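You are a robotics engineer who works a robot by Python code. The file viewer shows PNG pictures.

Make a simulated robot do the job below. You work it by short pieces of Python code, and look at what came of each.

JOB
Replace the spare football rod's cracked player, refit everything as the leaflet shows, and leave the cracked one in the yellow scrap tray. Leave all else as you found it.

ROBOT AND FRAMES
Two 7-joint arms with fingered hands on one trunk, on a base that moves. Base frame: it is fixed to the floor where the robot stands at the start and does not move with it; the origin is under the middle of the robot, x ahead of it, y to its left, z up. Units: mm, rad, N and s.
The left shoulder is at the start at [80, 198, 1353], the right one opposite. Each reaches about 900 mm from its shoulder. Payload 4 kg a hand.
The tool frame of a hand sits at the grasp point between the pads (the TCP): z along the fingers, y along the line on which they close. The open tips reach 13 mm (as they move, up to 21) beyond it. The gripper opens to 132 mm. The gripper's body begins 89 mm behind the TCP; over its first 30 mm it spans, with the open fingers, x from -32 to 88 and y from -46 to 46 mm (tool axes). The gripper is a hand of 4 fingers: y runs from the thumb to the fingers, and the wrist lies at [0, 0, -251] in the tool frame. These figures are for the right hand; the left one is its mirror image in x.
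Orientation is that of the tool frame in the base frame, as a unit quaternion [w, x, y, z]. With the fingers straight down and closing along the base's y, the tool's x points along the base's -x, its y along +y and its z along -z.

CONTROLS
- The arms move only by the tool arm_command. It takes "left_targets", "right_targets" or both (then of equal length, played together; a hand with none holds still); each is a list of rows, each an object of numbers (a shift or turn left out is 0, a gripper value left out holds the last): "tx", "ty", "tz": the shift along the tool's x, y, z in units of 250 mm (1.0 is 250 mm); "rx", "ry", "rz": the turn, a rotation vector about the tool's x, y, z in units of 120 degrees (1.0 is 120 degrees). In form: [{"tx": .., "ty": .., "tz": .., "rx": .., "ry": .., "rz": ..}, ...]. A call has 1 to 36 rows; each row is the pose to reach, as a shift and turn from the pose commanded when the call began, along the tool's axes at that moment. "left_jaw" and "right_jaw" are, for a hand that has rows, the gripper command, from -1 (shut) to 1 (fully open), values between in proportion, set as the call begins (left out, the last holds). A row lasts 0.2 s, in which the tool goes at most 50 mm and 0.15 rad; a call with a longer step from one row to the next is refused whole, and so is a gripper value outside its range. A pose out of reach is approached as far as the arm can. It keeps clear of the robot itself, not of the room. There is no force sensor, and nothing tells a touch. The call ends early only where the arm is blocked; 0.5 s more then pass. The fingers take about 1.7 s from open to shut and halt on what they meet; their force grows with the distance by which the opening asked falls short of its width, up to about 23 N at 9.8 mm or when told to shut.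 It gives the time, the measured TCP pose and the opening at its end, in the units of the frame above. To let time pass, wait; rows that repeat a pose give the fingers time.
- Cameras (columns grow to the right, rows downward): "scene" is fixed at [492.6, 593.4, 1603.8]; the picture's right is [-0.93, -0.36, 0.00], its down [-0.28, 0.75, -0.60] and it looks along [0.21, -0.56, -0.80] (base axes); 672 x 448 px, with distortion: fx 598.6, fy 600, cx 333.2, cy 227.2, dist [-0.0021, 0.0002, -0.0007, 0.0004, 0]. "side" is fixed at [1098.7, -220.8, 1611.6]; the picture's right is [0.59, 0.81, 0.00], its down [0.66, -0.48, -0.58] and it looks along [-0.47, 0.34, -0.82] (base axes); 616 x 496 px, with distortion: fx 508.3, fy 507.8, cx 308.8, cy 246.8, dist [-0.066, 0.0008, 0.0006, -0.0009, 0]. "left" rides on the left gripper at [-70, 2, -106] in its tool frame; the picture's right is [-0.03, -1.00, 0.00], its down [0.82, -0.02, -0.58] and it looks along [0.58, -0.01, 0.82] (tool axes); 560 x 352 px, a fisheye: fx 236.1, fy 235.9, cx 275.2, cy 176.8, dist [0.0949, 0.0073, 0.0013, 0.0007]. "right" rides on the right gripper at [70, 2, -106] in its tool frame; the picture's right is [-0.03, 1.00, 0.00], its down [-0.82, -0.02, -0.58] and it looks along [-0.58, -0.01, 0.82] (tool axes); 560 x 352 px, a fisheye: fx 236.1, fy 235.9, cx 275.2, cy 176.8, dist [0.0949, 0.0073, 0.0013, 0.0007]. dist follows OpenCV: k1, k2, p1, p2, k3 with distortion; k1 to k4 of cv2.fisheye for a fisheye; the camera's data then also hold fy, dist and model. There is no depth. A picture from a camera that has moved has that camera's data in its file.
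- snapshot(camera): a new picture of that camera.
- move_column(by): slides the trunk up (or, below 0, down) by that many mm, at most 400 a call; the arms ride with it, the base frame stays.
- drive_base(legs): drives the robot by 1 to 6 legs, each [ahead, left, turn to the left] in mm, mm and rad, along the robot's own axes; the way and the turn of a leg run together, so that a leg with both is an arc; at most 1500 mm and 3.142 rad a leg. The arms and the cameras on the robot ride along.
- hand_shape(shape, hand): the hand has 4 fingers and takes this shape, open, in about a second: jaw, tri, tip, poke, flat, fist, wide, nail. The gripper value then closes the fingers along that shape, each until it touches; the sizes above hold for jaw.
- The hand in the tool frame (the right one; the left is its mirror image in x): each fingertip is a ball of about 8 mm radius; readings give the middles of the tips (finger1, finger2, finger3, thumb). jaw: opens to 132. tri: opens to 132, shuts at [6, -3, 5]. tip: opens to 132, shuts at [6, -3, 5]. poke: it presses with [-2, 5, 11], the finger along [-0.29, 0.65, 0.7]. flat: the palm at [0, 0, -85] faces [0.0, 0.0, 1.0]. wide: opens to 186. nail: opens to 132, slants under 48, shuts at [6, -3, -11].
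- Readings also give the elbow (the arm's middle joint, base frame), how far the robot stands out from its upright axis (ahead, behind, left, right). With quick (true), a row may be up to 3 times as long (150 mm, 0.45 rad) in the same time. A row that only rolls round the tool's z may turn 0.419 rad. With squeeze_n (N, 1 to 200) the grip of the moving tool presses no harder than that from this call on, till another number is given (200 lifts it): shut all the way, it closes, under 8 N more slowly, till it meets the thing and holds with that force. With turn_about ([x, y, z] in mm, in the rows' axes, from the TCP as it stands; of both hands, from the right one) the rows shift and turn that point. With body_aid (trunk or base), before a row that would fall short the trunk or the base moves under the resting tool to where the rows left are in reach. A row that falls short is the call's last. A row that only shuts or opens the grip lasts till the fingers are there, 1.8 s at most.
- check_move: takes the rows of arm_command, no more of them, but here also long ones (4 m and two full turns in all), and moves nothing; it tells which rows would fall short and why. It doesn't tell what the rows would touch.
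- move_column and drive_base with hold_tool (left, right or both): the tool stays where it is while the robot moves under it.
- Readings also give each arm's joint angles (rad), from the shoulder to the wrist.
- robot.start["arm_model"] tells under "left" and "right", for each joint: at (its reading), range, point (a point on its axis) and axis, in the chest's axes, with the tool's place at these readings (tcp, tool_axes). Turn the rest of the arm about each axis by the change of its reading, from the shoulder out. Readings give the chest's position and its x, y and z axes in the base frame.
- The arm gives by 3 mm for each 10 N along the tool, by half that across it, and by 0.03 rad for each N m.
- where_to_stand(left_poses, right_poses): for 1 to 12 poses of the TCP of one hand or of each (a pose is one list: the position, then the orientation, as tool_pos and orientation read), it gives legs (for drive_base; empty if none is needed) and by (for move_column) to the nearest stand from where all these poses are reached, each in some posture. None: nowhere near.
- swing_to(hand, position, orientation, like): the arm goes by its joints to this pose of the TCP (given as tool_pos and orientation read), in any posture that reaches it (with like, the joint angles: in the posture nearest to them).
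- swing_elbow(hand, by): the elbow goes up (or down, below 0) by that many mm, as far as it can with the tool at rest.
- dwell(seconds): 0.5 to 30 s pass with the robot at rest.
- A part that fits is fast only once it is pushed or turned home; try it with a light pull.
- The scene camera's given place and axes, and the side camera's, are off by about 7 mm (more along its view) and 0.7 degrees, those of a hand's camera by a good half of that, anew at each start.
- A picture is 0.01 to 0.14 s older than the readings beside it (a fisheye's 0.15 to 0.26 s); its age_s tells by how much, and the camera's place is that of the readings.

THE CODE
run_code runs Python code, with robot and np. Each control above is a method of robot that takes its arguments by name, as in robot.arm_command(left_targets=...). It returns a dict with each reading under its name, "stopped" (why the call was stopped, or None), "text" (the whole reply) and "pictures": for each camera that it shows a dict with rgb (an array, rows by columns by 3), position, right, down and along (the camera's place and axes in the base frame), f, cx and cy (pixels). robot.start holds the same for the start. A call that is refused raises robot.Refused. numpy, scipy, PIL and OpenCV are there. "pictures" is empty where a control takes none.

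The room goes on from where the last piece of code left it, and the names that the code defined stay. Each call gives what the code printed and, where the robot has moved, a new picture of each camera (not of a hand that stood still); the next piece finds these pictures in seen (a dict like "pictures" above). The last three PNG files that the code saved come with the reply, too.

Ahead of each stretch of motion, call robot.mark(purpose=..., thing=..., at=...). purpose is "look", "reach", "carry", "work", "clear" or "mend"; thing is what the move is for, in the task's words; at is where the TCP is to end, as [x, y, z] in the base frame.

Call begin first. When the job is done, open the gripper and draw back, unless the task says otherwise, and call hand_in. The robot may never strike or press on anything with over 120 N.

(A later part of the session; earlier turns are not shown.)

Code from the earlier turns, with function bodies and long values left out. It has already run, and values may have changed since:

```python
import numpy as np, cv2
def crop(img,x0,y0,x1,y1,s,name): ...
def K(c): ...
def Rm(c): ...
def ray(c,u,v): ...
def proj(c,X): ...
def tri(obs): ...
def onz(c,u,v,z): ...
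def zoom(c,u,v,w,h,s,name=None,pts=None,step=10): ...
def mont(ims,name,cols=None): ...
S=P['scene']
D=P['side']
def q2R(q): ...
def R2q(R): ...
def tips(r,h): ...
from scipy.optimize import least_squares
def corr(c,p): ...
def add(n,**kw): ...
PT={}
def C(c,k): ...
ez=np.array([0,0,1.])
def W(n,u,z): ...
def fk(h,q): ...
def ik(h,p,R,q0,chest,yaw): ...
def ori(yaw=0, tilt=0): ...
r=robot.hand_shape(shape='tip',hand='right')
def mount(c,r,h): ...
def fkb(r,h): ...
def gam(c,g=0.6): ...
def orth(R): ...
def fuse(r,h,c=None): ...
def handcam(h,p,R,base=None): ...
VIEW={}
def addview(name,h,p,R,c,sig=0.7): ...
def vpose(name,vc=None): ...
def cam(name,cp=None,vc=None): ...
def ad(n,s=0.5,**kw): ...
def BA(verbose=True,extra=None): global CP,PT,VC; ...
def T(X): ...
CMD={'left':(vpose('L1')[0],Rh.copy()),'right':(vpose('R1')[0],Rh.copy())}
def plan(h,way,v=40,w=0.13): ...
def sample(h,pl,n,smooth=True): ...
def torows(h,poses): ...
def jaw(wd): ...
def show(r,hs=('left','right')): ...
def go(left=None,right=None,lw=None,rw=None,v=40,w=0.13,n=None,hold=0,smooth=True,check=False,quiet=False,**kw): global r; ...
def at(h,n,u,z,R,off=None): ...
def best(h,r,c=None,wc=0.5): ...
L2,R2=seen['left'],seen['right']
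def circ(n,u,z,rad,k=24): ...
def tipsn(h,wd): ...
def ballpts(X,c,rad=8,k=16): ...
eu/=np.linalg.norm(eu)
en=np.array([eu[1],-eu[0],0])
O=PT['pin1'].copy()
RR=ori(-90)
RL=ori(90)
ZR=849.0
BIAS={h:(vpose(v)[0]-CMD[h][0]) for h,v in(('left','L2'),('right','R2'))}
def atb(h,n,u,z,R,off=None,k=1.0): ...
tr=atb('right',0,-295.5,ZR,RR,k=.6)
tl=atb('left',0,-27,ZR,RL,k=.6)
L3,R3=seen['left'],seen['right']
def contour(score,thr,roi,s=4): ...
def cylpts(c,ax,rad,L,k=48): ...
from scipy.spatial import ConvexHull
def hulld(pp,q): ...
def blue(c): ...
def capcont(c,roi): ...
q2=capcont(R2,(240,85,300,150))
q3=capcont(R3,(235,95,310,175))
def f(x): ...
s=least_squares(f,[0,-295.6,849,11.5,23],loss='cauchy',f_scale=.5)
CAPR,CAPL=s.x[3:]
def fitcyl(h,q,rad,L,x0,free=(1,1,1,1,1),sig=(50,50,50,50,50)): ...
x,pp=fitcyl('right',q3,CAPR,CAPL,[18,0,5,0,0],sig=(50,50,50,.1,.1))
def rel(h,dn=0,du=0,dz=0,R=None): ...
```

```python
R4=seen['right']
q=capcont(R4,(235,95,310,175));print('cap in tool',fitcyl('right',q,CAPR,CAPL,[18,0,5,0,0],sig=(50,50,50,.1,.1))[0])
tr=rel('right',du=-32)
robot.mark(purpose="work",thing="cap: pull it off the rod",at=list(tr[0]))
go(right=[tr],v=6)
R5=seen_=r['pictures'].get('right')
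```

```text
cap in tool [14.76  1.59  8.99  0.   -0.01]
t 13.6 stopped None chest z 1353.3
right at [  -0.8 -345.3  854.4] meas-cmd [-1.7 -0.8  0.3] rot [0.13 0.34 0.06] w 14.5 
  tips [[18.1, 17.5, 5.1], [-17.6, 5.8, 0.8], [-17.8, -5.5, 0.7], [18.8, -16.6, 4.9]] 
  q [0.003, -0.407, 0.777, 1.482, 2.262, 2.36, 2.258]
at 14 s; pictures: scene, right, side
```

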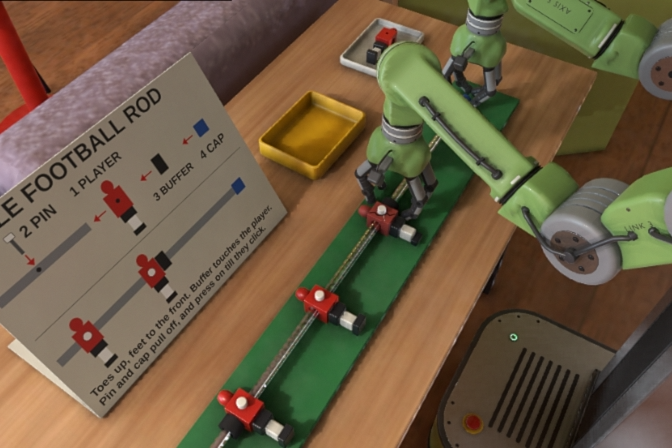

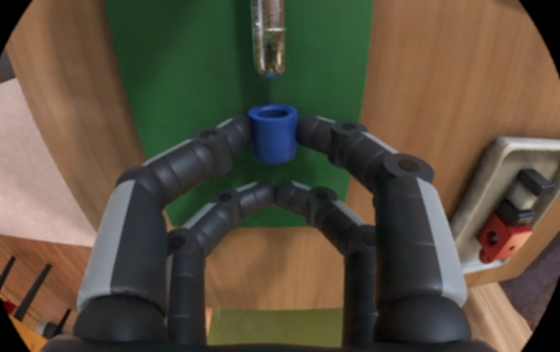

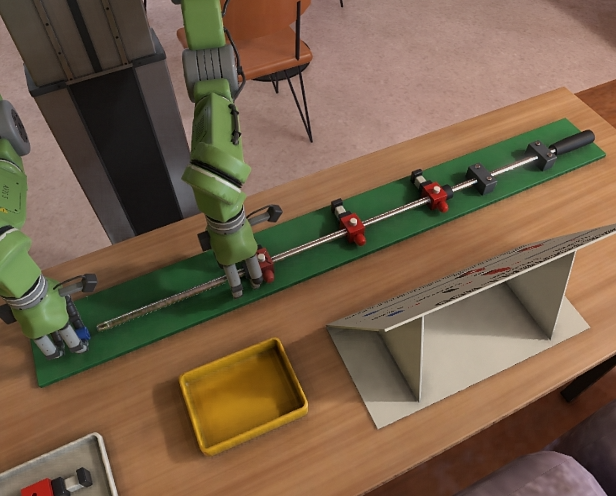

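```python
R5=seen['right'];r5=r;addview('R5','right',*fuse(r,'right',R5),R5)
IMG={'S':S,'D':D}
def img(n): return (IMG[n] if n in IMG else VIEW[n]['c'])['rgb']
def ortho(name,n0,n1,u0,u1,z,res=1.0,im=None):
    nn,uu=np.meshgrid(np.arange(n1,n0,-res),np.arange(u1,u0,-res),indexing='ij')
    X=O+nn[...,None]*en+uu[...,None]*eu+z*ez;p=proj(cam(name),X.reshape(-1,3)).reshape(*nn.shape,2).astype(np.float32)
    return cv2.remap(img(name) if im is None else im,p[...,0],p[...,1],cv2.INTER_CUBIC)
def hp(a): a=a.astype(np.float32).mean(2);a=cv2.GaussianBlur(a,(0,0),1.5)-cv2.GaussianBlur(a,(0,0),6);return (a-a.mean())/a.std()
for a,b in [('R1','R2'),('S','D'),('R2','D'),('R3','S'),('R3','D')]:
    zs=np.arange(815,833,.5);sc=[(hp(ortho(a,65,135,-310,-230,z))*hp(ortho(b,65,135,-310,-230,z))).mean() for z in zs];print(a,b,zs[np.argmax(sc)],round(max(sc),2))
q=capcont(R5,(235,95,310,175));print('cap in tool',fitcyl('right',q,CAPR,CAPL,[18,0,5,0,0],sig=(50,50,50,.1,.1))[0])
rodm=np.vstack([circ(0,u,ZR,7,12) for u in(-280,-290)]+[W(0,u,ZR) for u in (-295,-300,-305)])
mont([zoom(gam(R5,.7),272,95,80,150,7,pts=proj(cam('R5'),rodm)),zoom(seen['side'],95,330,60,60,10,pts=proj(cam('D'),rodm[-3:]))],'a.png')
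```

```text
R1 R2 819.0 0.83
S D 820.0 0.89
R2 D 821.0 0.84
R3 S 821.5 0.51
R3 D 821.5 0.62
cap in tool [19.    0.98  2.27  0.02 -0.01]
at 14 s; pictures: a.png
```

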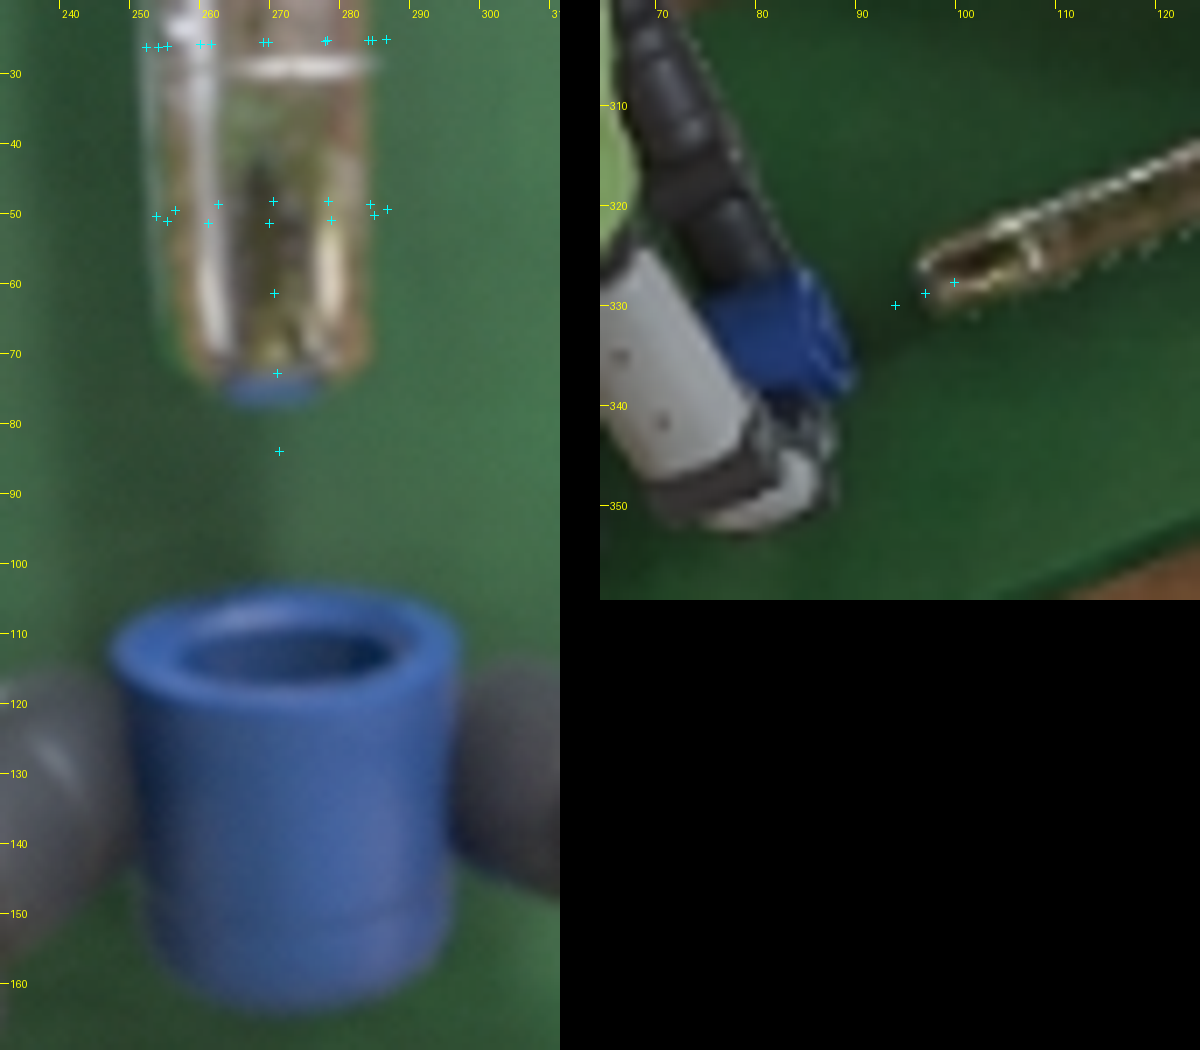

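```python
BIAS['right']=-1.3*en-0.2*eu+0.0*ez;BIAS['left']=0.6*en+0.4*eu+0.3*ez
ZT=820.0
tr=atb('right',105,-328,ZT+12.3,RR)
robot.mark(purpose="carry",thing="cap: lay it on the table",at=list(tr[0]))
go(right=[atb('right',12,-330,862,RR),atb('right',70,-330,864,RR),atb('right',102,-328,850,RR),atb('right',105,-328,838,RR),tr],v=18)
```

```text
t 15.7 stopped None chest z 1353.4
right at [ 104.9 -346.5  838.6] meas-cmd [-1.4 -0.9  1. ] rot [ 0.07  0.09 -0.01] w 14.5 
  tips [[18.1, 17.5, 5.1], [-17.6, 5.8, 0.8], [-17.8, -5.5, 0.7], [19.3, -16.0, 5.9]] 
  q [0.002, 0.024, 0.576, 1.162, 2.367, 2.199, 2.363]
at 16 s; pictures: scene, right, side
```

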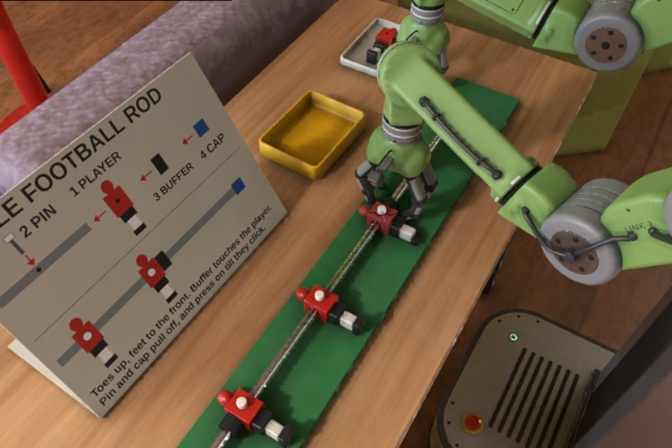

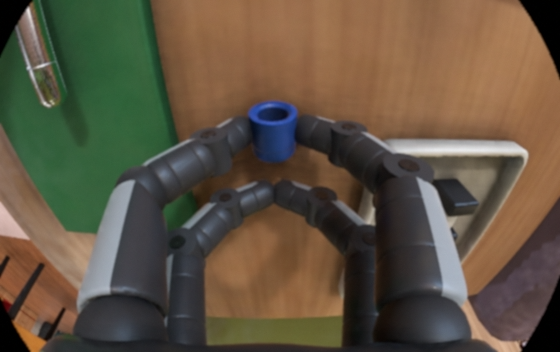

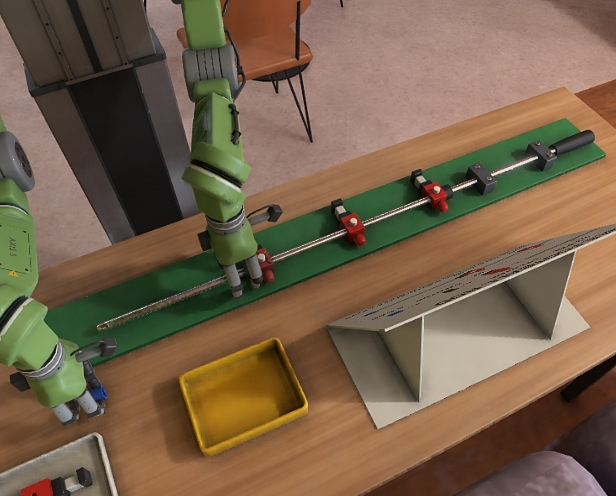

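```python
R6=seen['right'];addview('R6','right',*fuse(r,'right',R6),R6)
mont([zoom(gam(R5,.7),272,135,80,90,8),zoom(gam(R6,.7),272,135,80,90,8),zoom(seen['side'],90,395,70,70,9)],'a.png')
for a,b in [('R6','R2'),('R6','R3'),('R6','R1')]:
    zs=np.arange(815,833,.5);sc=[(hp(ortho(a,65,145,-300,-250,z))*hp(ortho(b,65,145,-300,-250,z))).mean() for z in zs];print(a,b,zs[np.argmax(sc)],round(max(sc),2))
```

```text
R6 R2 823.0 -0.01
R6 R3 824.0 0.01
R6 R1 819.5 0.07
at 16 s; pictures: a.png
```

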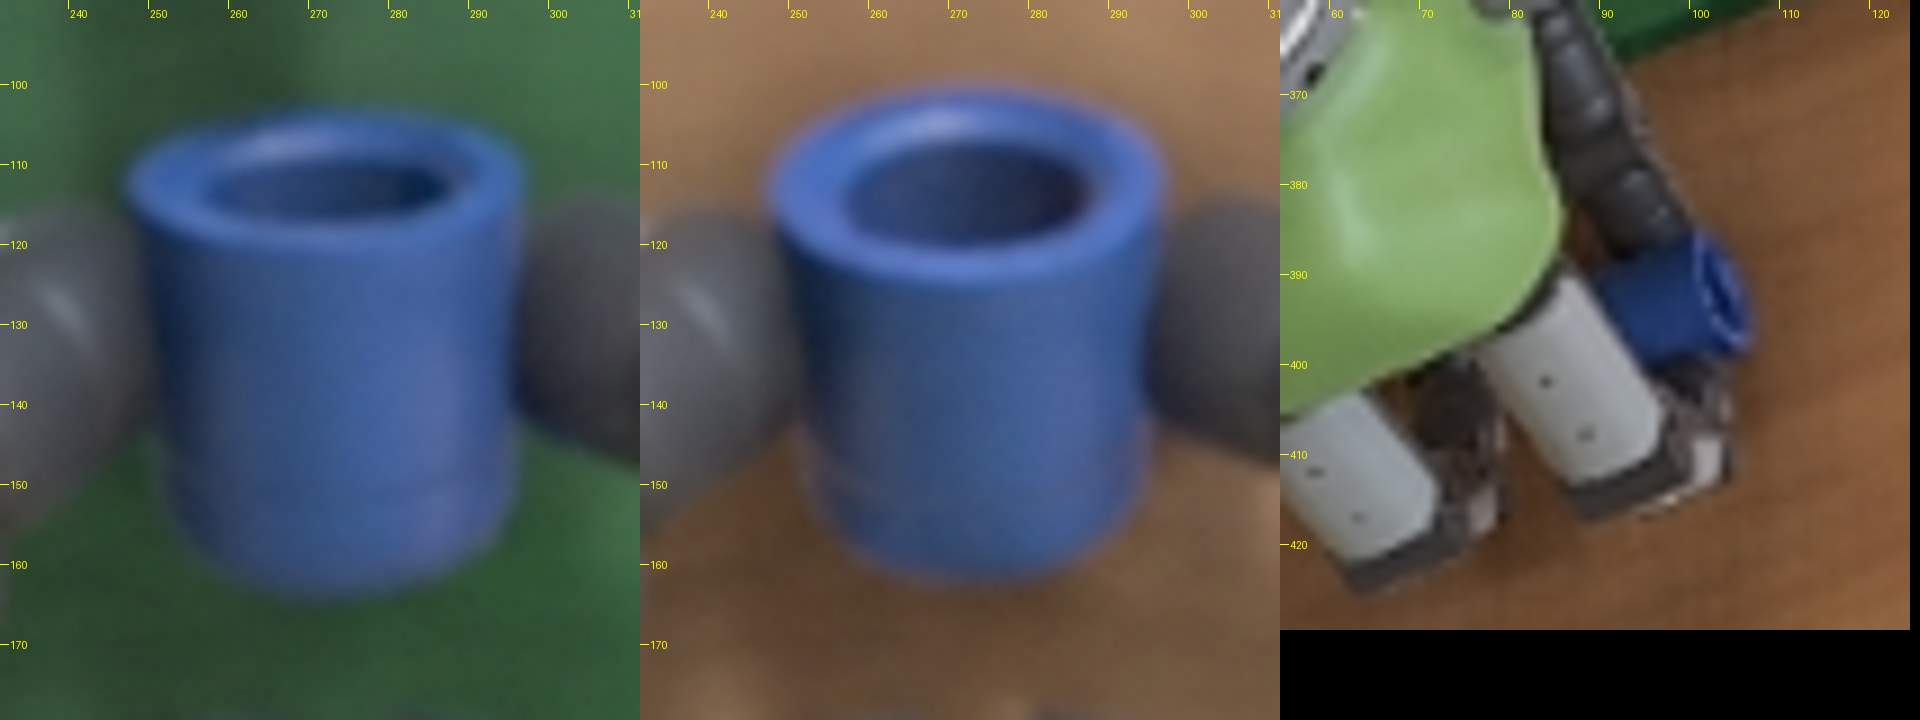

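```python
a,b=T(PT['matA']),T(PT['matB']);print(a,b)
pp=[W(a[0],u,z) for u in range(-330,-230,12) for z in (832,820)]
zoom(gam(R6,.7),165,80,90,150,7,'a.png',pts=proj(cam('R6'),pp))
```

```text
[  48.9 -413.3  832. ] [ -84.8 -413.8  831.9]
at 16 s; pictures: a.png
```

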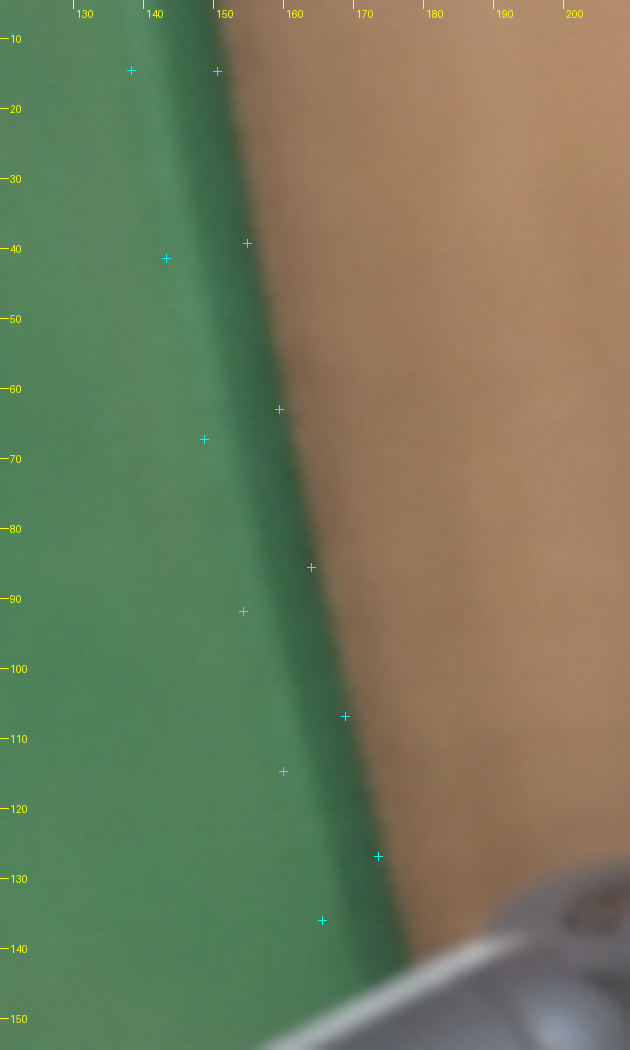

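```python
robot.mark(purpose="clear",thing="cap (right lets go); left pinches the buffer",at=list(CMD['right'][0]))
go(right=[rel('right')],left=[rel('left',dn=-1.0)],rw=42,lw=20,n=1,hold=3,squeeze_n=6)
```

```text
t 16.9 stopped None chest z 1353.4
left at [  0.1 -44.7 855. ] meas-cmd [0.9 0.2 1.4] rot [ 0.09 -0.07  0.06] w 23.3 
  tips [[-17.7, 19.7, 5.5], [18.3, 12.8, 3.2], [17.9, -13.2, 3.0], [-17.9, -19.5, 5.5]] 
  q [-0.279, -0.354, 0.747, 1.463, 2.265, 2.353, -0.592]
right at [ 104.9 -345.5  839. ] meas-cmd [-1.4  0.1  1.4] rot [ 0.07  0.09 -0.01] w 38.9 
  tips [[18.0, 29.6, 5.1], [-17.8, 26.2, 5.4], [-18.1, -25.8, 4.6], [19.2, -29.5, 5.9]] 
  q [0.003, 0.023, 0.574, 1.166, 2.367, 2.196, 2.365]
at 17 s; pictures: scene, right, left, side
```

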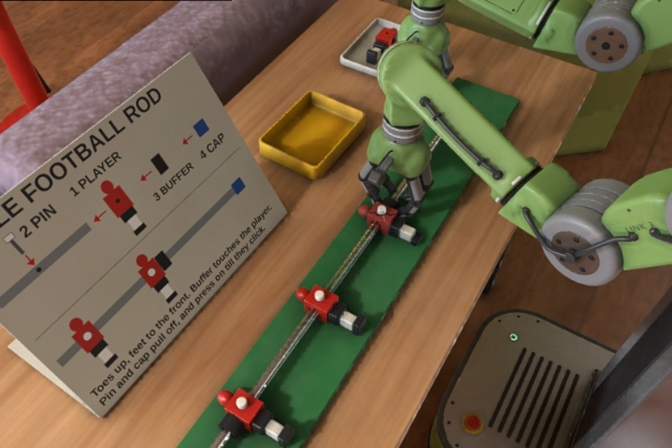

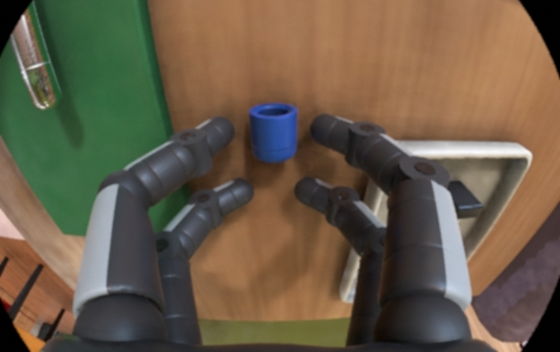

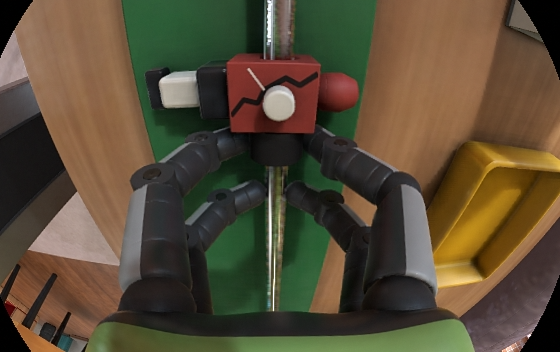

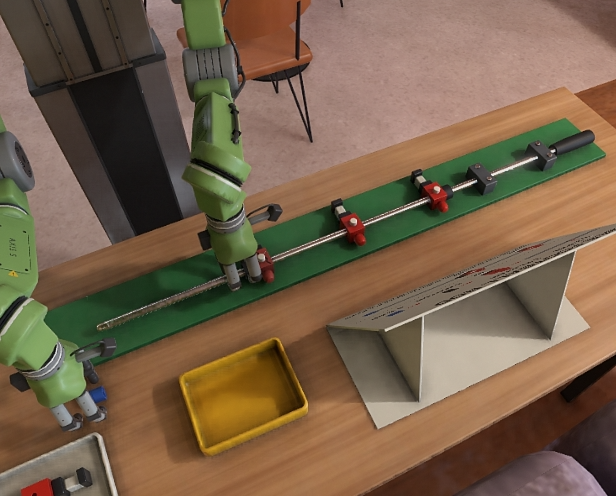

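```python
L4=seen['left'];addview('L4','left',*fuse(r,'left',L4),L4);R7=seen['right'];addview('R7','right',*fuse(r,'right',R7),R7)
CAPDOWN=CMD['right'];BUFON=CMD['left']
tl=rel('left',du=-298,dz=-0.3)
wr=[rel('right',dz=45),(W(40,-440,915),ori(-55)),(W(-100,-510,925),ori(0))]
go(left=[tl],right=wr,v=20,check=True)
robot.mark(purpose="work",thing="buffer: slide it off the rod",at=list(tl[0]))
go(left=[tl],right=wr,v=20)
```

```text
every row is in reach
left fingertips at the last pose, as now bent (base frame): [[554.0, -316.0, 849.0], [554.0, -353.0, 851.0], [579.0, -358.0, 851.0], [593.0, -323.0, 849.0]]
right fingertips at the last pose, as now bent (base frame): [[429.0, -452.0, 920.0], [464.0, -462.0, 920.0], [455.0, -513.0, 920.0], [418.0, -509.0, 919.0]]
STOPPED t: 21.8
left_tool_pos: [576.6, -310.8, 852.4]
left_orientation: [0.0, -0.64, 0.768, 0.002]
left_width: 23.2
left_shape: tip
left_fingertips: [[-17.7, 19.7, 5.5], [17.3, 10.6, 1.5], [18.0, -11.1, 2.0], [-17.9, -19.5, 5.5]]
left_joint angles: [-0.836, 0.269, 0.473, 1.005, 2.377, 2.178, 0.077]
left_elbow: [414.6, -49.3, 1087.4]
right_tool_pos: [474.1, -480.5, 924.8]
right_orientation: [0.002, 0.182, 0.983, -0.002]
right_width: 39.7
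right_shape: tip
right_fingertips: [[18.0, 29.6, 5.1], [-18.2, 27.7, 6.5], [-17.5, -28.5, 5.5], [19.2, -29.5, 5.9]]
right_joint angles: [0.536, -0.77, 1.332, 1.361, 2.178, 2.473, 0.251]
right_elbow: [247.3, -280.5, 1102.2]
left joints allow a turn about the tool's z of: [3.142, -2.967]
right joints allow a turn about the tool's z of: [2.967, 0.0]
trunk travel left (down, up): [-759.0, 81.0]
robot x, y, heading: [202.1, -71.5, -0.186]
stands out: [472.0, 275.0, 292.0, 422.0]
chest position: [204.4, -73.2, 1348.7]
chest axes: [[0.9828, -0.1848, -0.0016], [0.1848, 0.9828, 0.0015], [0.0013, -0.0018, 1.0]]
stopped in row 18 (right hand): the arm was blocked; the commanded pose is now the measured one
t 21.8 stopped stopped in row 18 (right hand): the arm was blocked; the commanded pose is now the measured one chest z 1348.7
left at [   0.3 -314.8  852.4] meas-cmd [ 1.1 28.1 -0.9] rot [0.15 0.18 0.23] w 23.2 
  tips [[-17.7, 19.7, 5.5], [17.3, 10.6, 1.5], [18.0, -11.1, 2.0], [-17.9, -19.5, 5.5]] 
  q [-0.836, 0.269, 0.473, 1.005, 2.377, 2.178, 0.077]
right at [ -69.1 -500.5  924.8] meas-cmd [30.9  9.5 -0.2] rot [ -0.21  -0.25 -10.36] w 39.7 
  tips [[18.0, 29.6, 5.1], [-18.2, 27.7, 6.5], [-17.5, -28.5, 5.5], [19.2, -29.5, 5.9]] 
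  q [0.536, -0.77, 1.332, 1.361, 2.178, 2.473, 0.251]
at 22 s; pictures: scene, right, left, side
```

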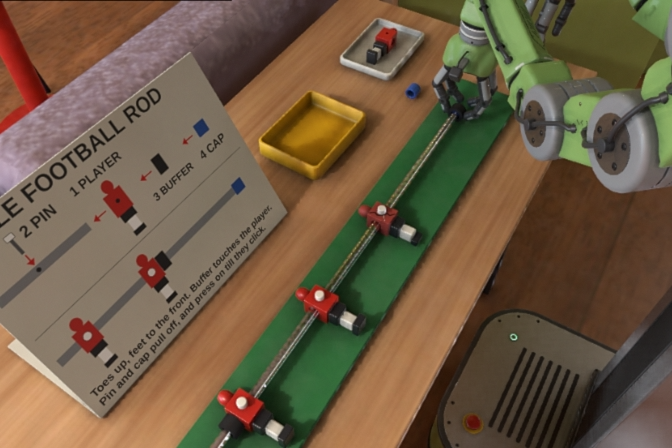

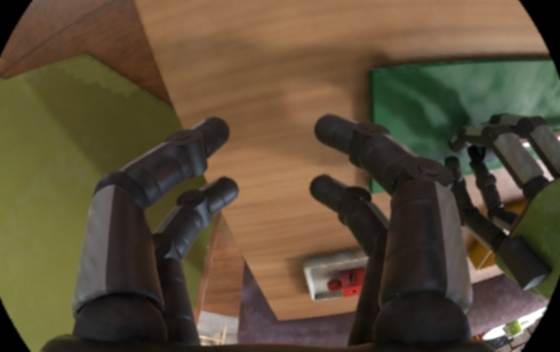

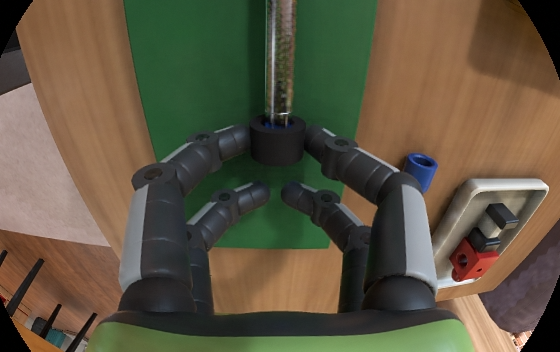

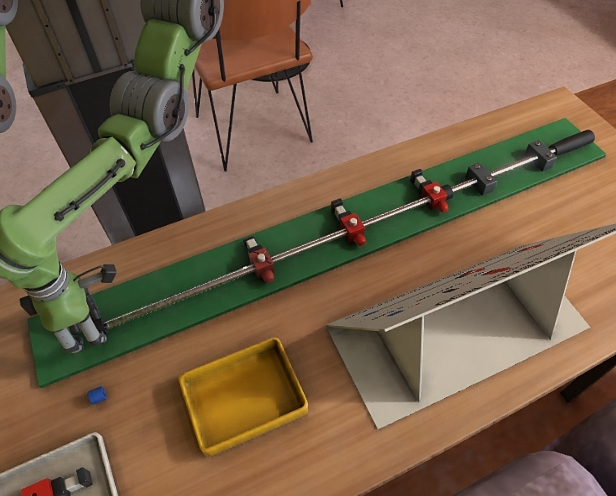

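```python
L5=seen['left'];R8=seen['right'];r8=r
addview('L5','left',*fuse(r,'left',L5),L5);addview('R8','right',*fuse(r,'right',R8),R8)
for h,c in(('left',L5),('right',R8)): print(h,T(fuse(r,h)[0]),T(fuse(r,h,c)[0]),T(fkb(r,h)[0]))
print([p.round() for p in fk('right',r['right_joint angles'])[2]])
print(robot.check_move(left_targets=[{'tx':0.0}],right_targets=[{'tx':0.0}])['text'])
rodm=np.vstack([circ(0,u,ZR,7,12) for u in(-230,-260,-283)])
mont([zoom(gam(L5,.7),278,110,100,140,7,pts=proj(cam('L5'),rodm)),zoom(gam(L4,.7),278,150,140,140,7,pts=ballpts(np.array([[-17.7, 19.7, 5.5], [18.3, 12.8, 3.2], [17.9, -13.2, 3.0], [-17.9, -19.5, 5.5]]),cam('TL')))],'a.png')
mont([zoom(gam(L5,.7),470,220,170,150,6,pts=proj(cam('L5'),list(PT.values()))),zoom(gam(L5,.7),270,240,170,50,5,pts=proj(cam('L5'),list(PT.values())))],'b.png')
```

```text
left [   0.3 -314.8  852.4] [  -0.  -314.9  853. ] [  -1.5 -315.7  853.5]
right [ -69.1 -500.5  924.8] [ -69.  -501.5  925. ] [ -69.7 -501.9  924.7]
[array([  79., -198.,  100.]), array([  79., -198.,    0.]), array([ -21., -138., -120.]), array([  82., -199., -243.]), array([ 171., -252., -243.]), array([ 339., -352., -172.]), array([ 339., -352., -242.])]
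every row is in reach
left fingertips at the last pose, as now bent (base frame): [[559.0, -289.0, 849.0], [561.0, -326.0, 852.0], [583.0, -330.0, 852.0], [598.0, -296.0, 849.0]]
right fingertips at the last pose, as now bent (base frame): [[468.0, -446.0, 921.0], [501.0, -460.0, 920.0], [481.0, -513.0, 920.0], [446.0, -500.0, 920.0]]
at 22 s; pictures: scene, side, a.png
```

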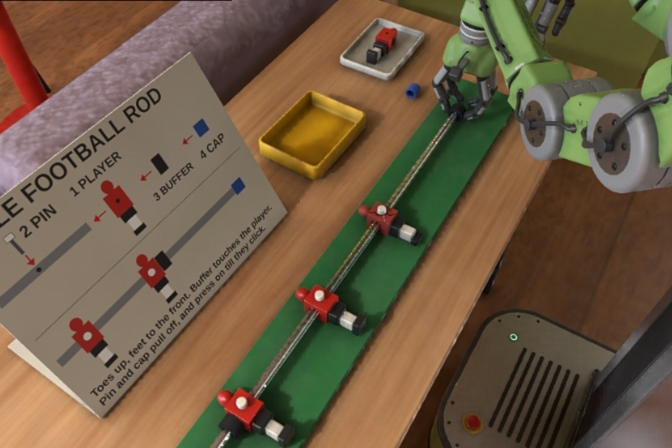

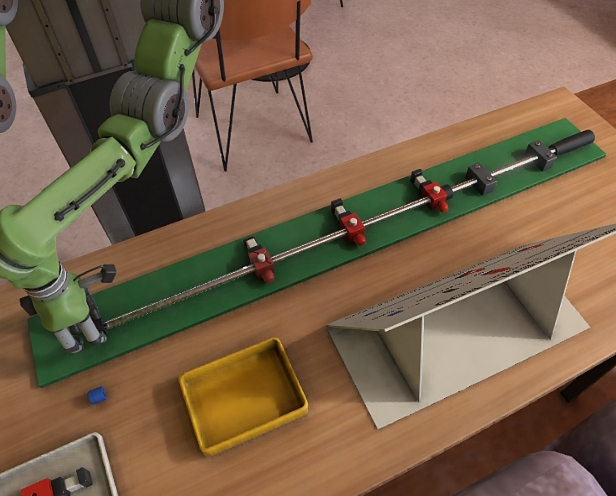

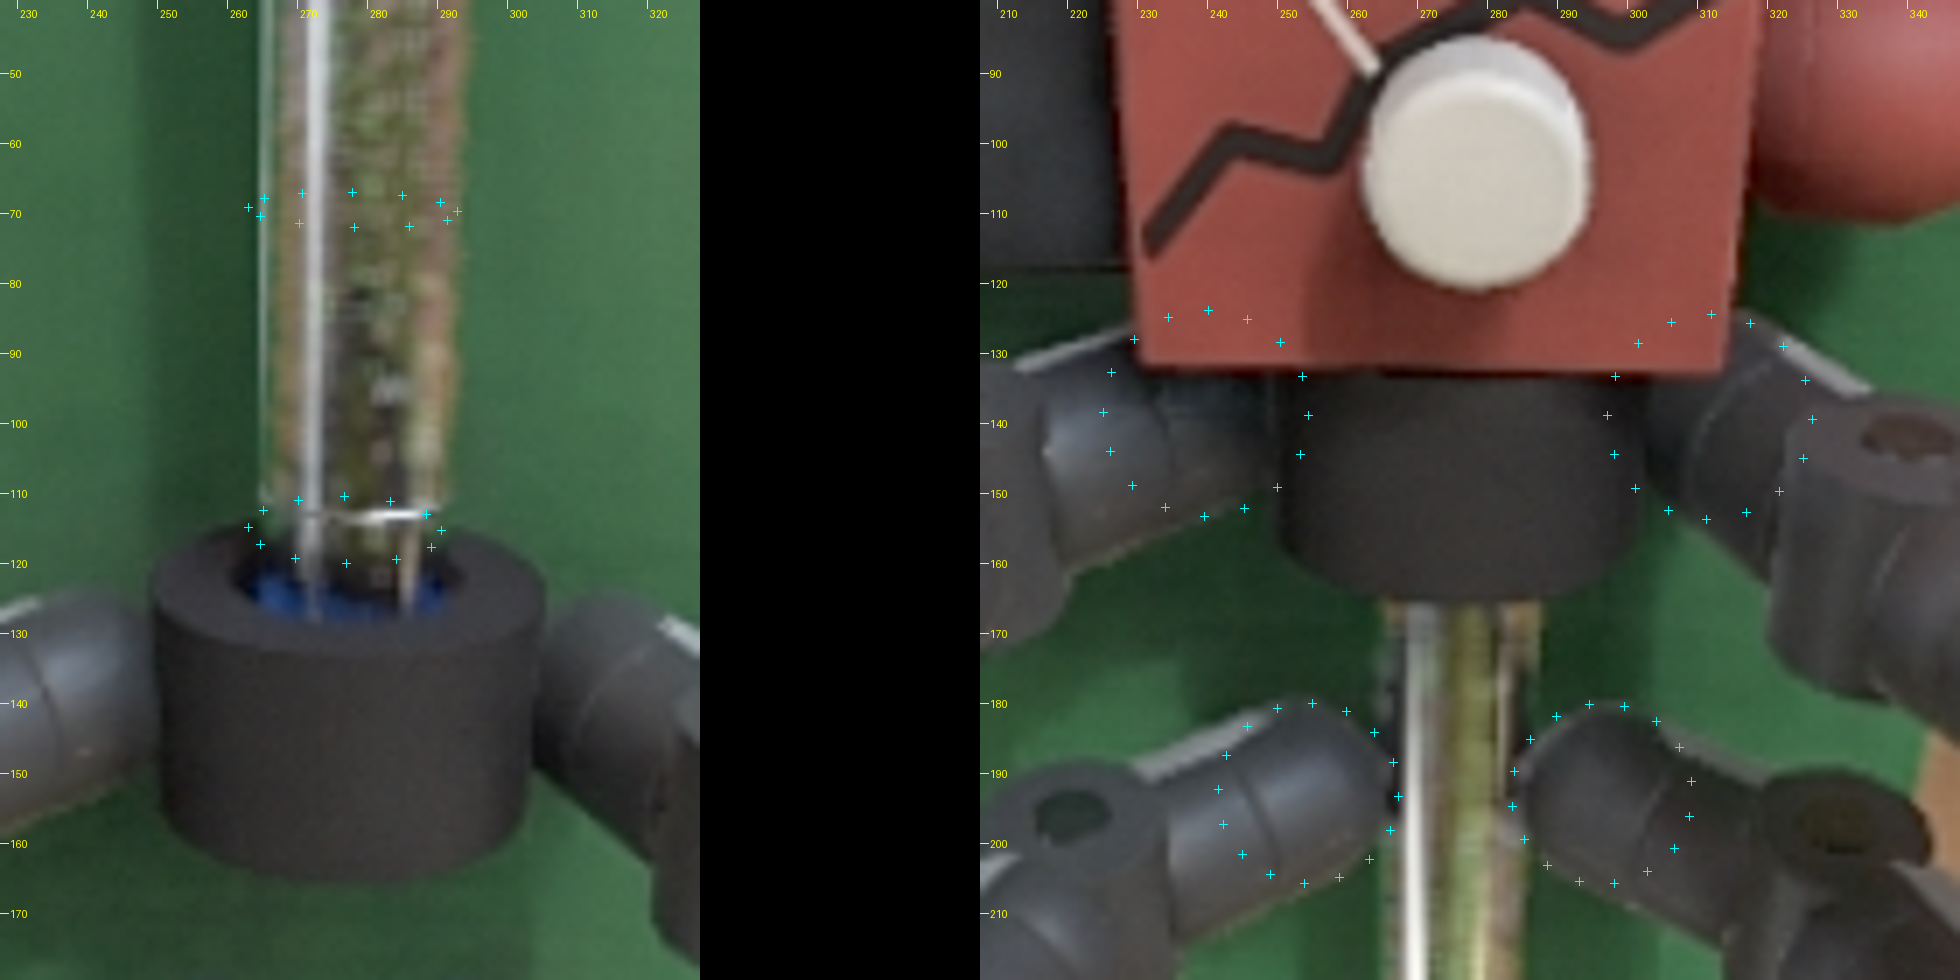

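```python
def resync(h,c=None):
    p,R=fuse(r,h,c);CMD[h]=(p,R);BIAS[h]=np.zeros(3)
resync('left',L5);resync('right',R8)
BUFTIP=CMD['left'];ZT=821.0
tl=atb('left',100,-240,ZT+14.8,RL)
robot.mark(purpose="carry",thing="buffer: off the rod and onto the table",at=list(tl[0]))
go(left=[rel('left',du=-12),rel('left',du=-26),atb('left',14,-327,868,RL),atb('left',70,-275,872,RL),atb('left',98,-243,856,RL),atb('left',100,-240,842,RL),tl],v=16)
```

```text
t 25.0 stopped None chest z 1348.4
left at [  98.8 -259.9  842.6] meas-cmd [-1.2 -2.1  1.8] rot [ 0.12 -0.4   0.06] w 23.3 
  tips [[-17.7, 19.7, 5.5], [17.3, 10.6, 1.5], [18.0, -11.1, 2.0], [-17.9, -19.5, 5.5]] 
  q [-0.627, 0.459, 0.347, 0.836, 2.47, 2.011, -0.038]
at 25 s; pictures: scene, left, side
```

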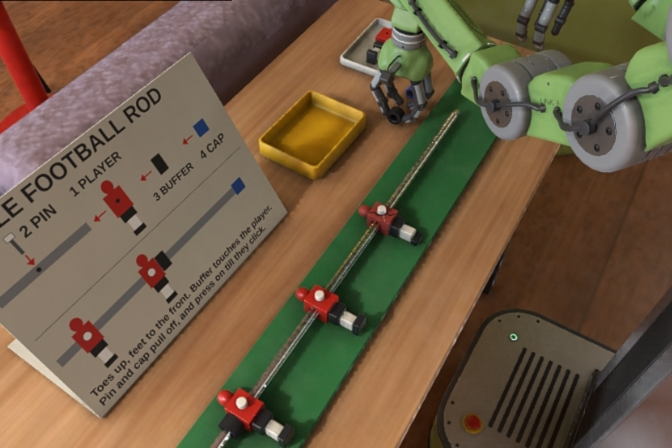

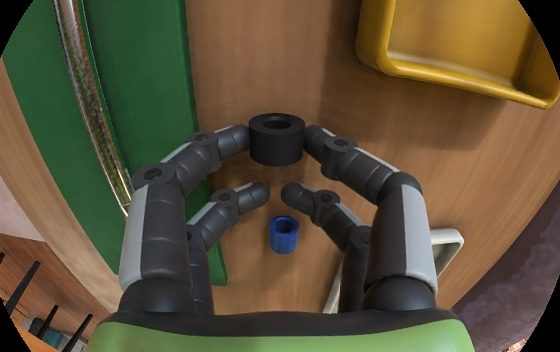

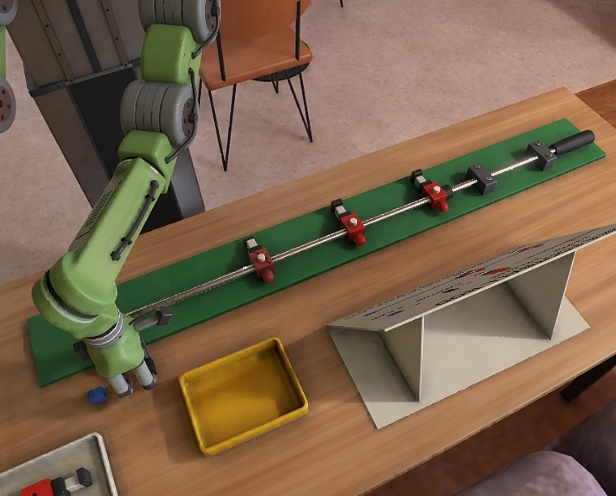

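```python
L6=seen['left'];addview('L6','left',*fuse(r,'left',L6),L6)
qs={'L6':capcont(L6,(260,208,310,262)),'R7':capcont(R7,(235,95,310,175)),'L5':capcont(L5,(398,145,448,200)),'D':capcont(seen['side'],(82,383,112,408))}
def f(x):
    ax=eu+np.radians(x[5])*en
    M=cylpts(W(*x[:3]),ax,x[3],x[4]);return np.concatenate([hulld(proj(cam(k),M),q)*(1 if k!='D' else 1.5) for k,q in qs.items()])
s=least_squares(f,[105,-328,833,11.5,23,0],loss='cauchy',f_scale=.5);print(s.x.round(2),[np.abs(hulld(proj(cam(k),cylpts(W(*s.x[:3]),eu,s.x[3],s.x[4])),q)).mean().round(2) for k,q in qs.items()])
mont([zoom(gam(L5,.6),278,140,90,70,8),zoom(gam(L6,.6),278,140,90,70,8),zoom(gam(L6,.7),284,235,50,50,11),zoom(gam(R7,.7),273,132,70,70,8)],'a.png',2)
```

```text
[ 106.32 -329.25  830.83   10.87   22.53   -0.68] [np.float64(0.88), np.float64(0.58), np.float64(2.69), np.float64(0.6)]
at 25 s; pictures: a.png
```

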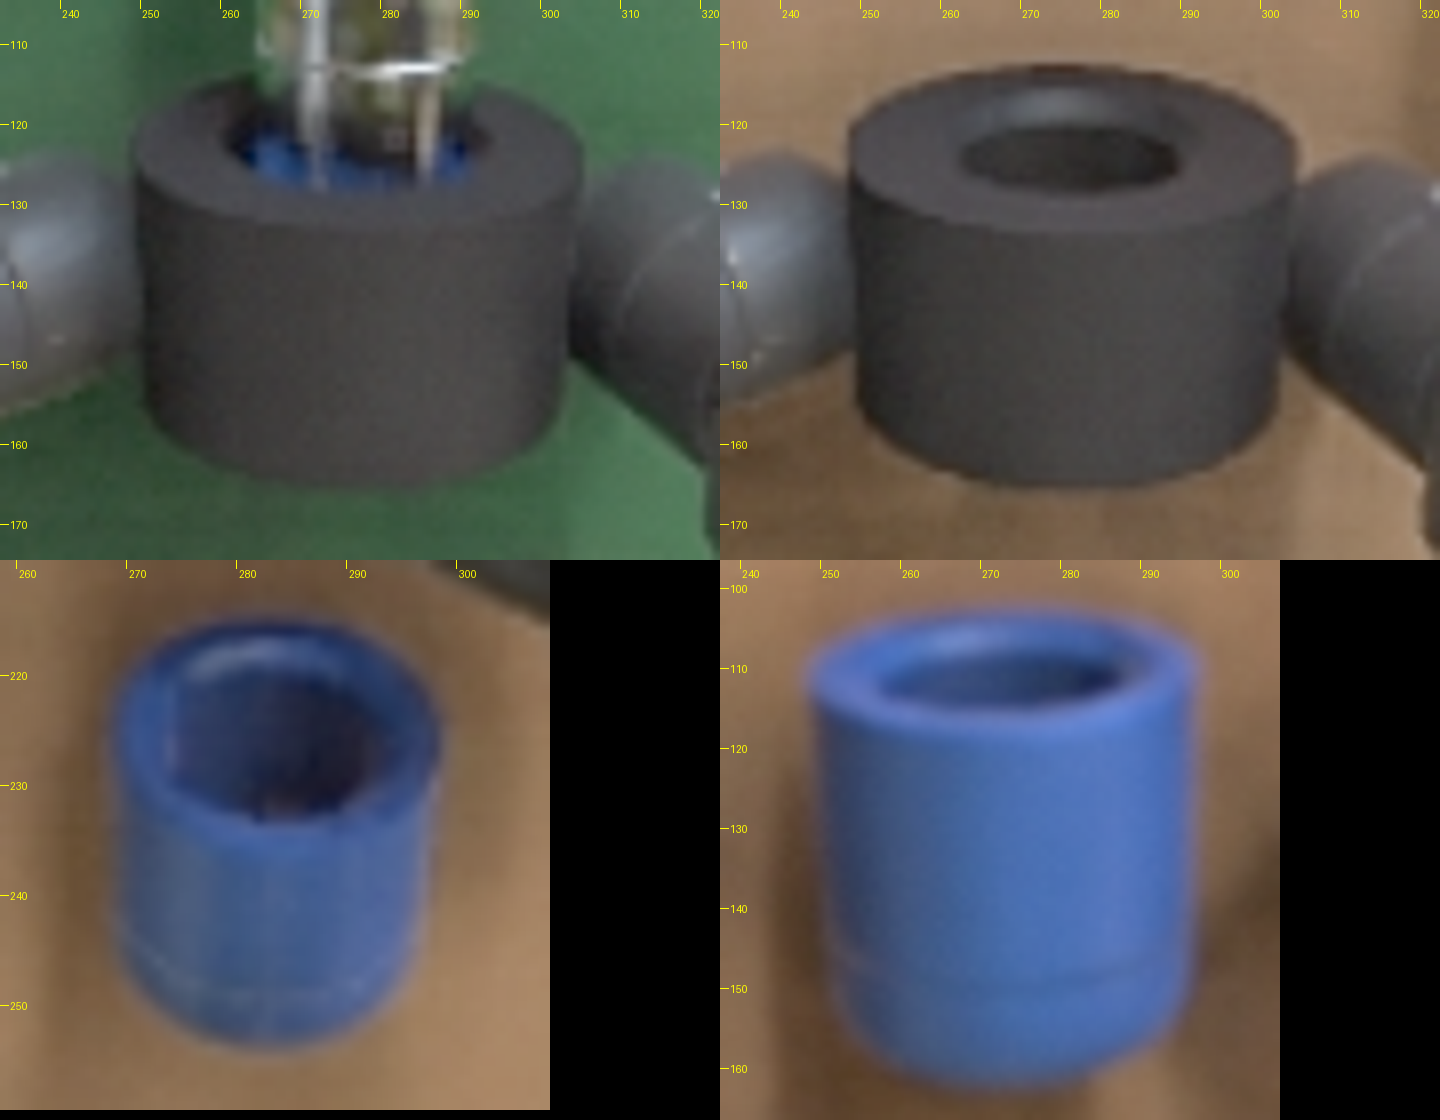

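```python
ZT=820.0
go(left=[rel('left',dz=-2.3)],n=1)
BUFDOWN=CMD['left']
robot.mark(purpose="clear",thing="buffer",at=list(CMD['left'][0]+40*ez))
go(left=[rel('left')],lw=48,n=1,hold=1,squeeze_n=200)
L7=r['pictures']['left'];addview('L7','left',*fuse(r,'left',L7),L7)
BIAS['left']=-0.6*en-1.0*eu+1.0*ez
tl=atb('left',0,0,925,RL)
robot.mark(purpose="reach",thing="pin of the cracked player",at=list(tl[0]))
go(left=[rel('left',dz=40),atb('left',60,-150,915,RL),tl],v=38)
L8=r['pictures']['left'];addview('L8','left',*fuse(r,'left',L8),L8)
r=robot.hand_shape(shape='nail',hand='left');show(r,['left'])
```

```text
t 25.6 stopped None chest z 1348.5
left at [ 101.4 -258.3  838.9] meas-cmd [ 1.4 -0.5  0.4] rot [ 0.12 -0.4   0.15] w 23.3 
  tips [[-17.7, 19.7, 5.5], [17.3, 10.6, 1.5], [18.0, -11.1, 2.0], [-17.9, -19.5, 5.5]] 
  q [-0.627, 0.466, 0.337, 0.829, 2.477, 1.993, -0.028]
t 27.2 stopped None chest z 1348.4
left at [  99.3 -259.7  838.6] meas-cmd [-0.7 -1.9  0.1] rot [ 0.12 -0.4   0.15] w 48.0 
  tips [[-17.4, 31.9, 4.1], [17.3, 31.4, 5.2], [17.3, -31.4, 5.0], [-17.4, -31.3, 4.9]] 
  q [-0.625, 0.463, 0.339, 0.833, 2.477, 1.995, -0.031]
Traceback (most recent call last):
  File "code30", line 7, in <module>
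    L7=r['pictures']['left'];addview('L7','left',*fuse(r,'left',L7),L7)
       ~~~~~~~~~~~~~^^^^^^^^
KeyError: 'left'
at 27 s; pictures: scene, left, side
```

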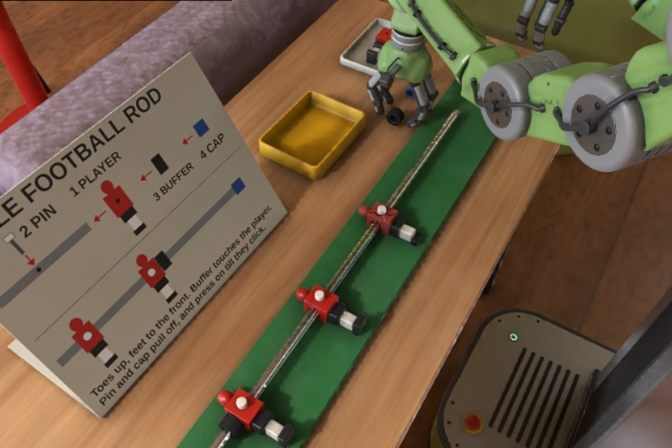

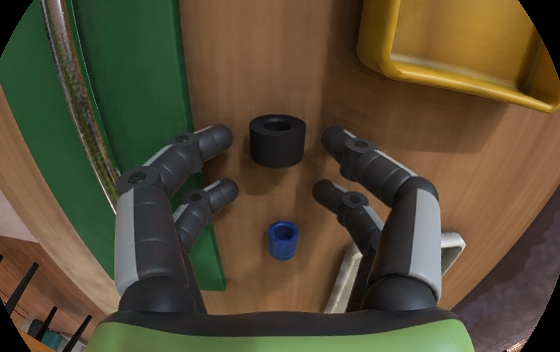

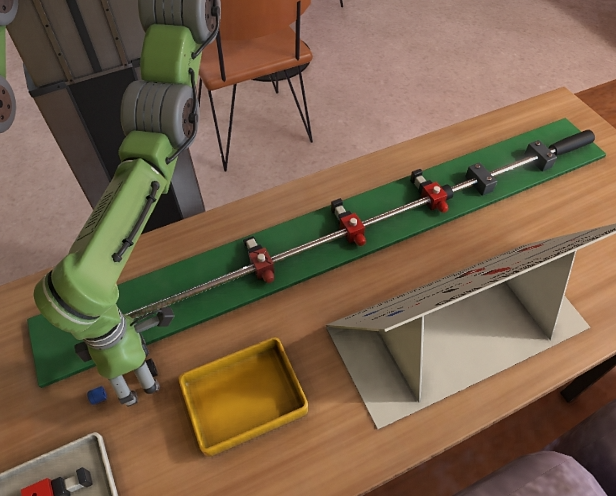

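```python
L7=seen['left'];addview('L7','left',*fuse(r,'left',L7),L7)
def snap(name,h):
    c=robot.snapshot(camera=h)['pictures'][h];addview(name,h,*fuse(r,h,c),c);globals()[name]=c;return c
BIAS['left']=-0.3*en-1.4*eu+0.7*ez
tl=atb('left',0,0,915,RL)
robot.mark(purpose="reach",thing="pin of the cracked player",at=list(tl[0]))
go(left=[rel('left',dz=36),atb('left',60,-150,915,RL),tl],v=38)
r=robot.hand_shape(shape='nail',hand='left');show(r,['left'])
```

```text
t 29.7 stopped None chest z 1349.4
left at [ -0.9 -15.9 921.3] meas-cmd [-1.2  0.5  2. ] rot [-0.07 -0.09  0.23] w 48.0 
  tips [[-17.4, 31.9, 4.1], [17.4, 31.6, 5.2], [17.6, -32.4, 5.4], [-17.4, -31.3, 4.9]] 
  q [-0.194, -0.52, 1.121, 1.379, 2.073, 2.608, -0.873]
t 30.6 stopped None chest z 1349.4
left at [ -0.5 -15.7 920.9] meas-cmd [-0.8  0.7  1.6] rot [0.16 0.01 0.06] w 124.7 
  tips [[-18.0, 73.3, 5.7], [17.7, 73.8, 6.0], [18.4, -72.9, 5.8], [-18.9, -72.6, 6.2]] 
  q [-0.194, -0.518, 1.121, 1.375, 2.07, 2.608, -0.873]
at 31 s; pictures: scene, left, side
```

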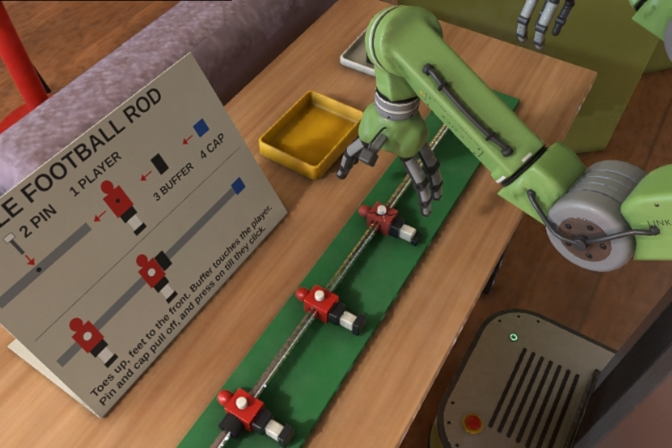

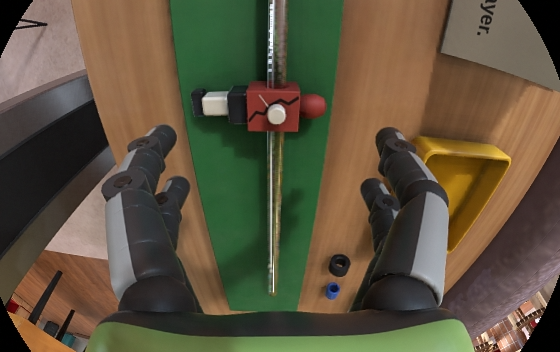

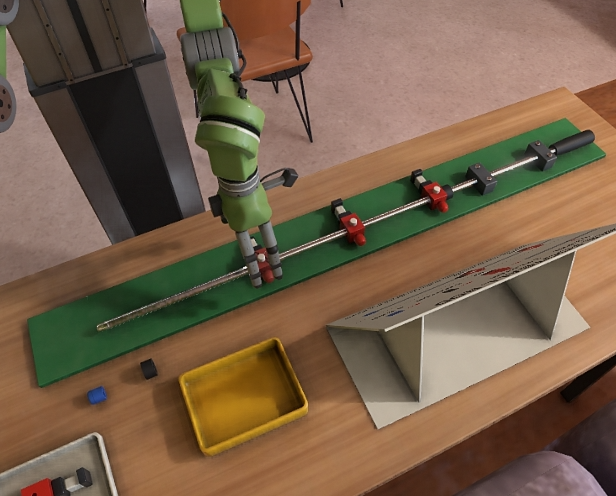

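```python
L8=seen['left'];addview('L8','left',*fuse(r,'left',L8),L8)
BIAS['left']=-0.6*en-0.3*eu+1.2*ez
tl=atb('left',0,0,888,RL)
robot.mark(purpose="reach",thing="pin of the cracked player",at=list(tl[0]))
go(left=[tl],lw=22,n=7)
```

```text
t 32.5 stopped None chest z 1349.4
left at [ -0.7 -16.3 894.1] meas-cmd [-1.3  1.2  2.3] rot [0.16 0.01 0.06] w 39.2 
  tips [[-18.2, 20.6, -10.9], [18.0, 20.5, -10.8], [18.6, -21.2, -11.0], [-17.2, -26.8, -11.4]] 
  q [-0.202, -0.471, 0.991, 1.412, 2.154, 2.503, -0.782]
at 33 s; pictures: scene, left, side
```

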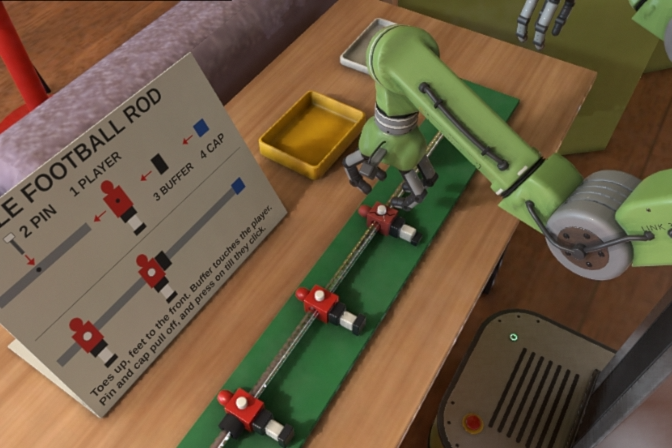

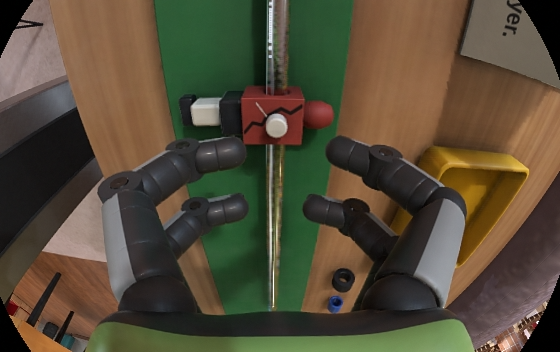

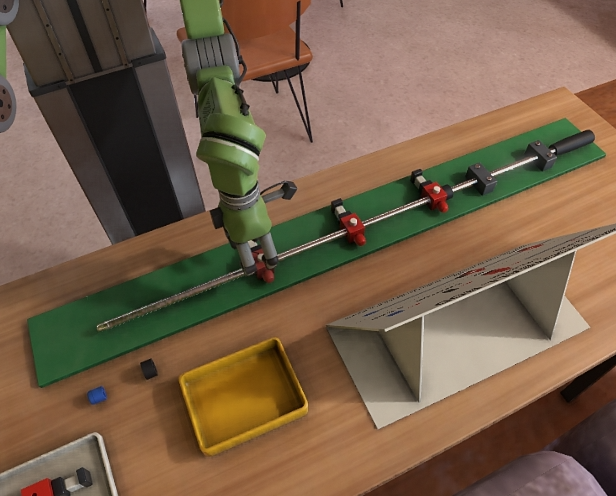

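```python
s=robot.snapshot(camera='left');L9=s['pictures']['left'];addview('L9','left',*fuse(r,'left',L9),L9)
print(s.keys())
tp=np.array([[-18,20.6,-11],[18,20.6,-11],[18,-20.6,-11],[-18,-20.6,-11.]])
zoom(gam(L9,.6),280,160,200,150,8,'a.png',pts=np.vstack([ballpts(tp,cam('TL')),proj(cam('L9'),[PT[k] for k in('pin1','p1a','p1b','p1c','p1d')])]))
sc=robot.snapshot(camera='scene')['pictures']['scene'];sd=robot.snapshot(camera='side')['pictures']['side']
mont([zoom(gam(sc,.6),395,195,90,80,10),zoom(gam(sd,.6),262,255,70,70,11)],'b.png')
```

```text
dict_keys(['stopped', 'text', 'taken', 'pictures'])
at 33 s; pictures: a.png, b.png
```

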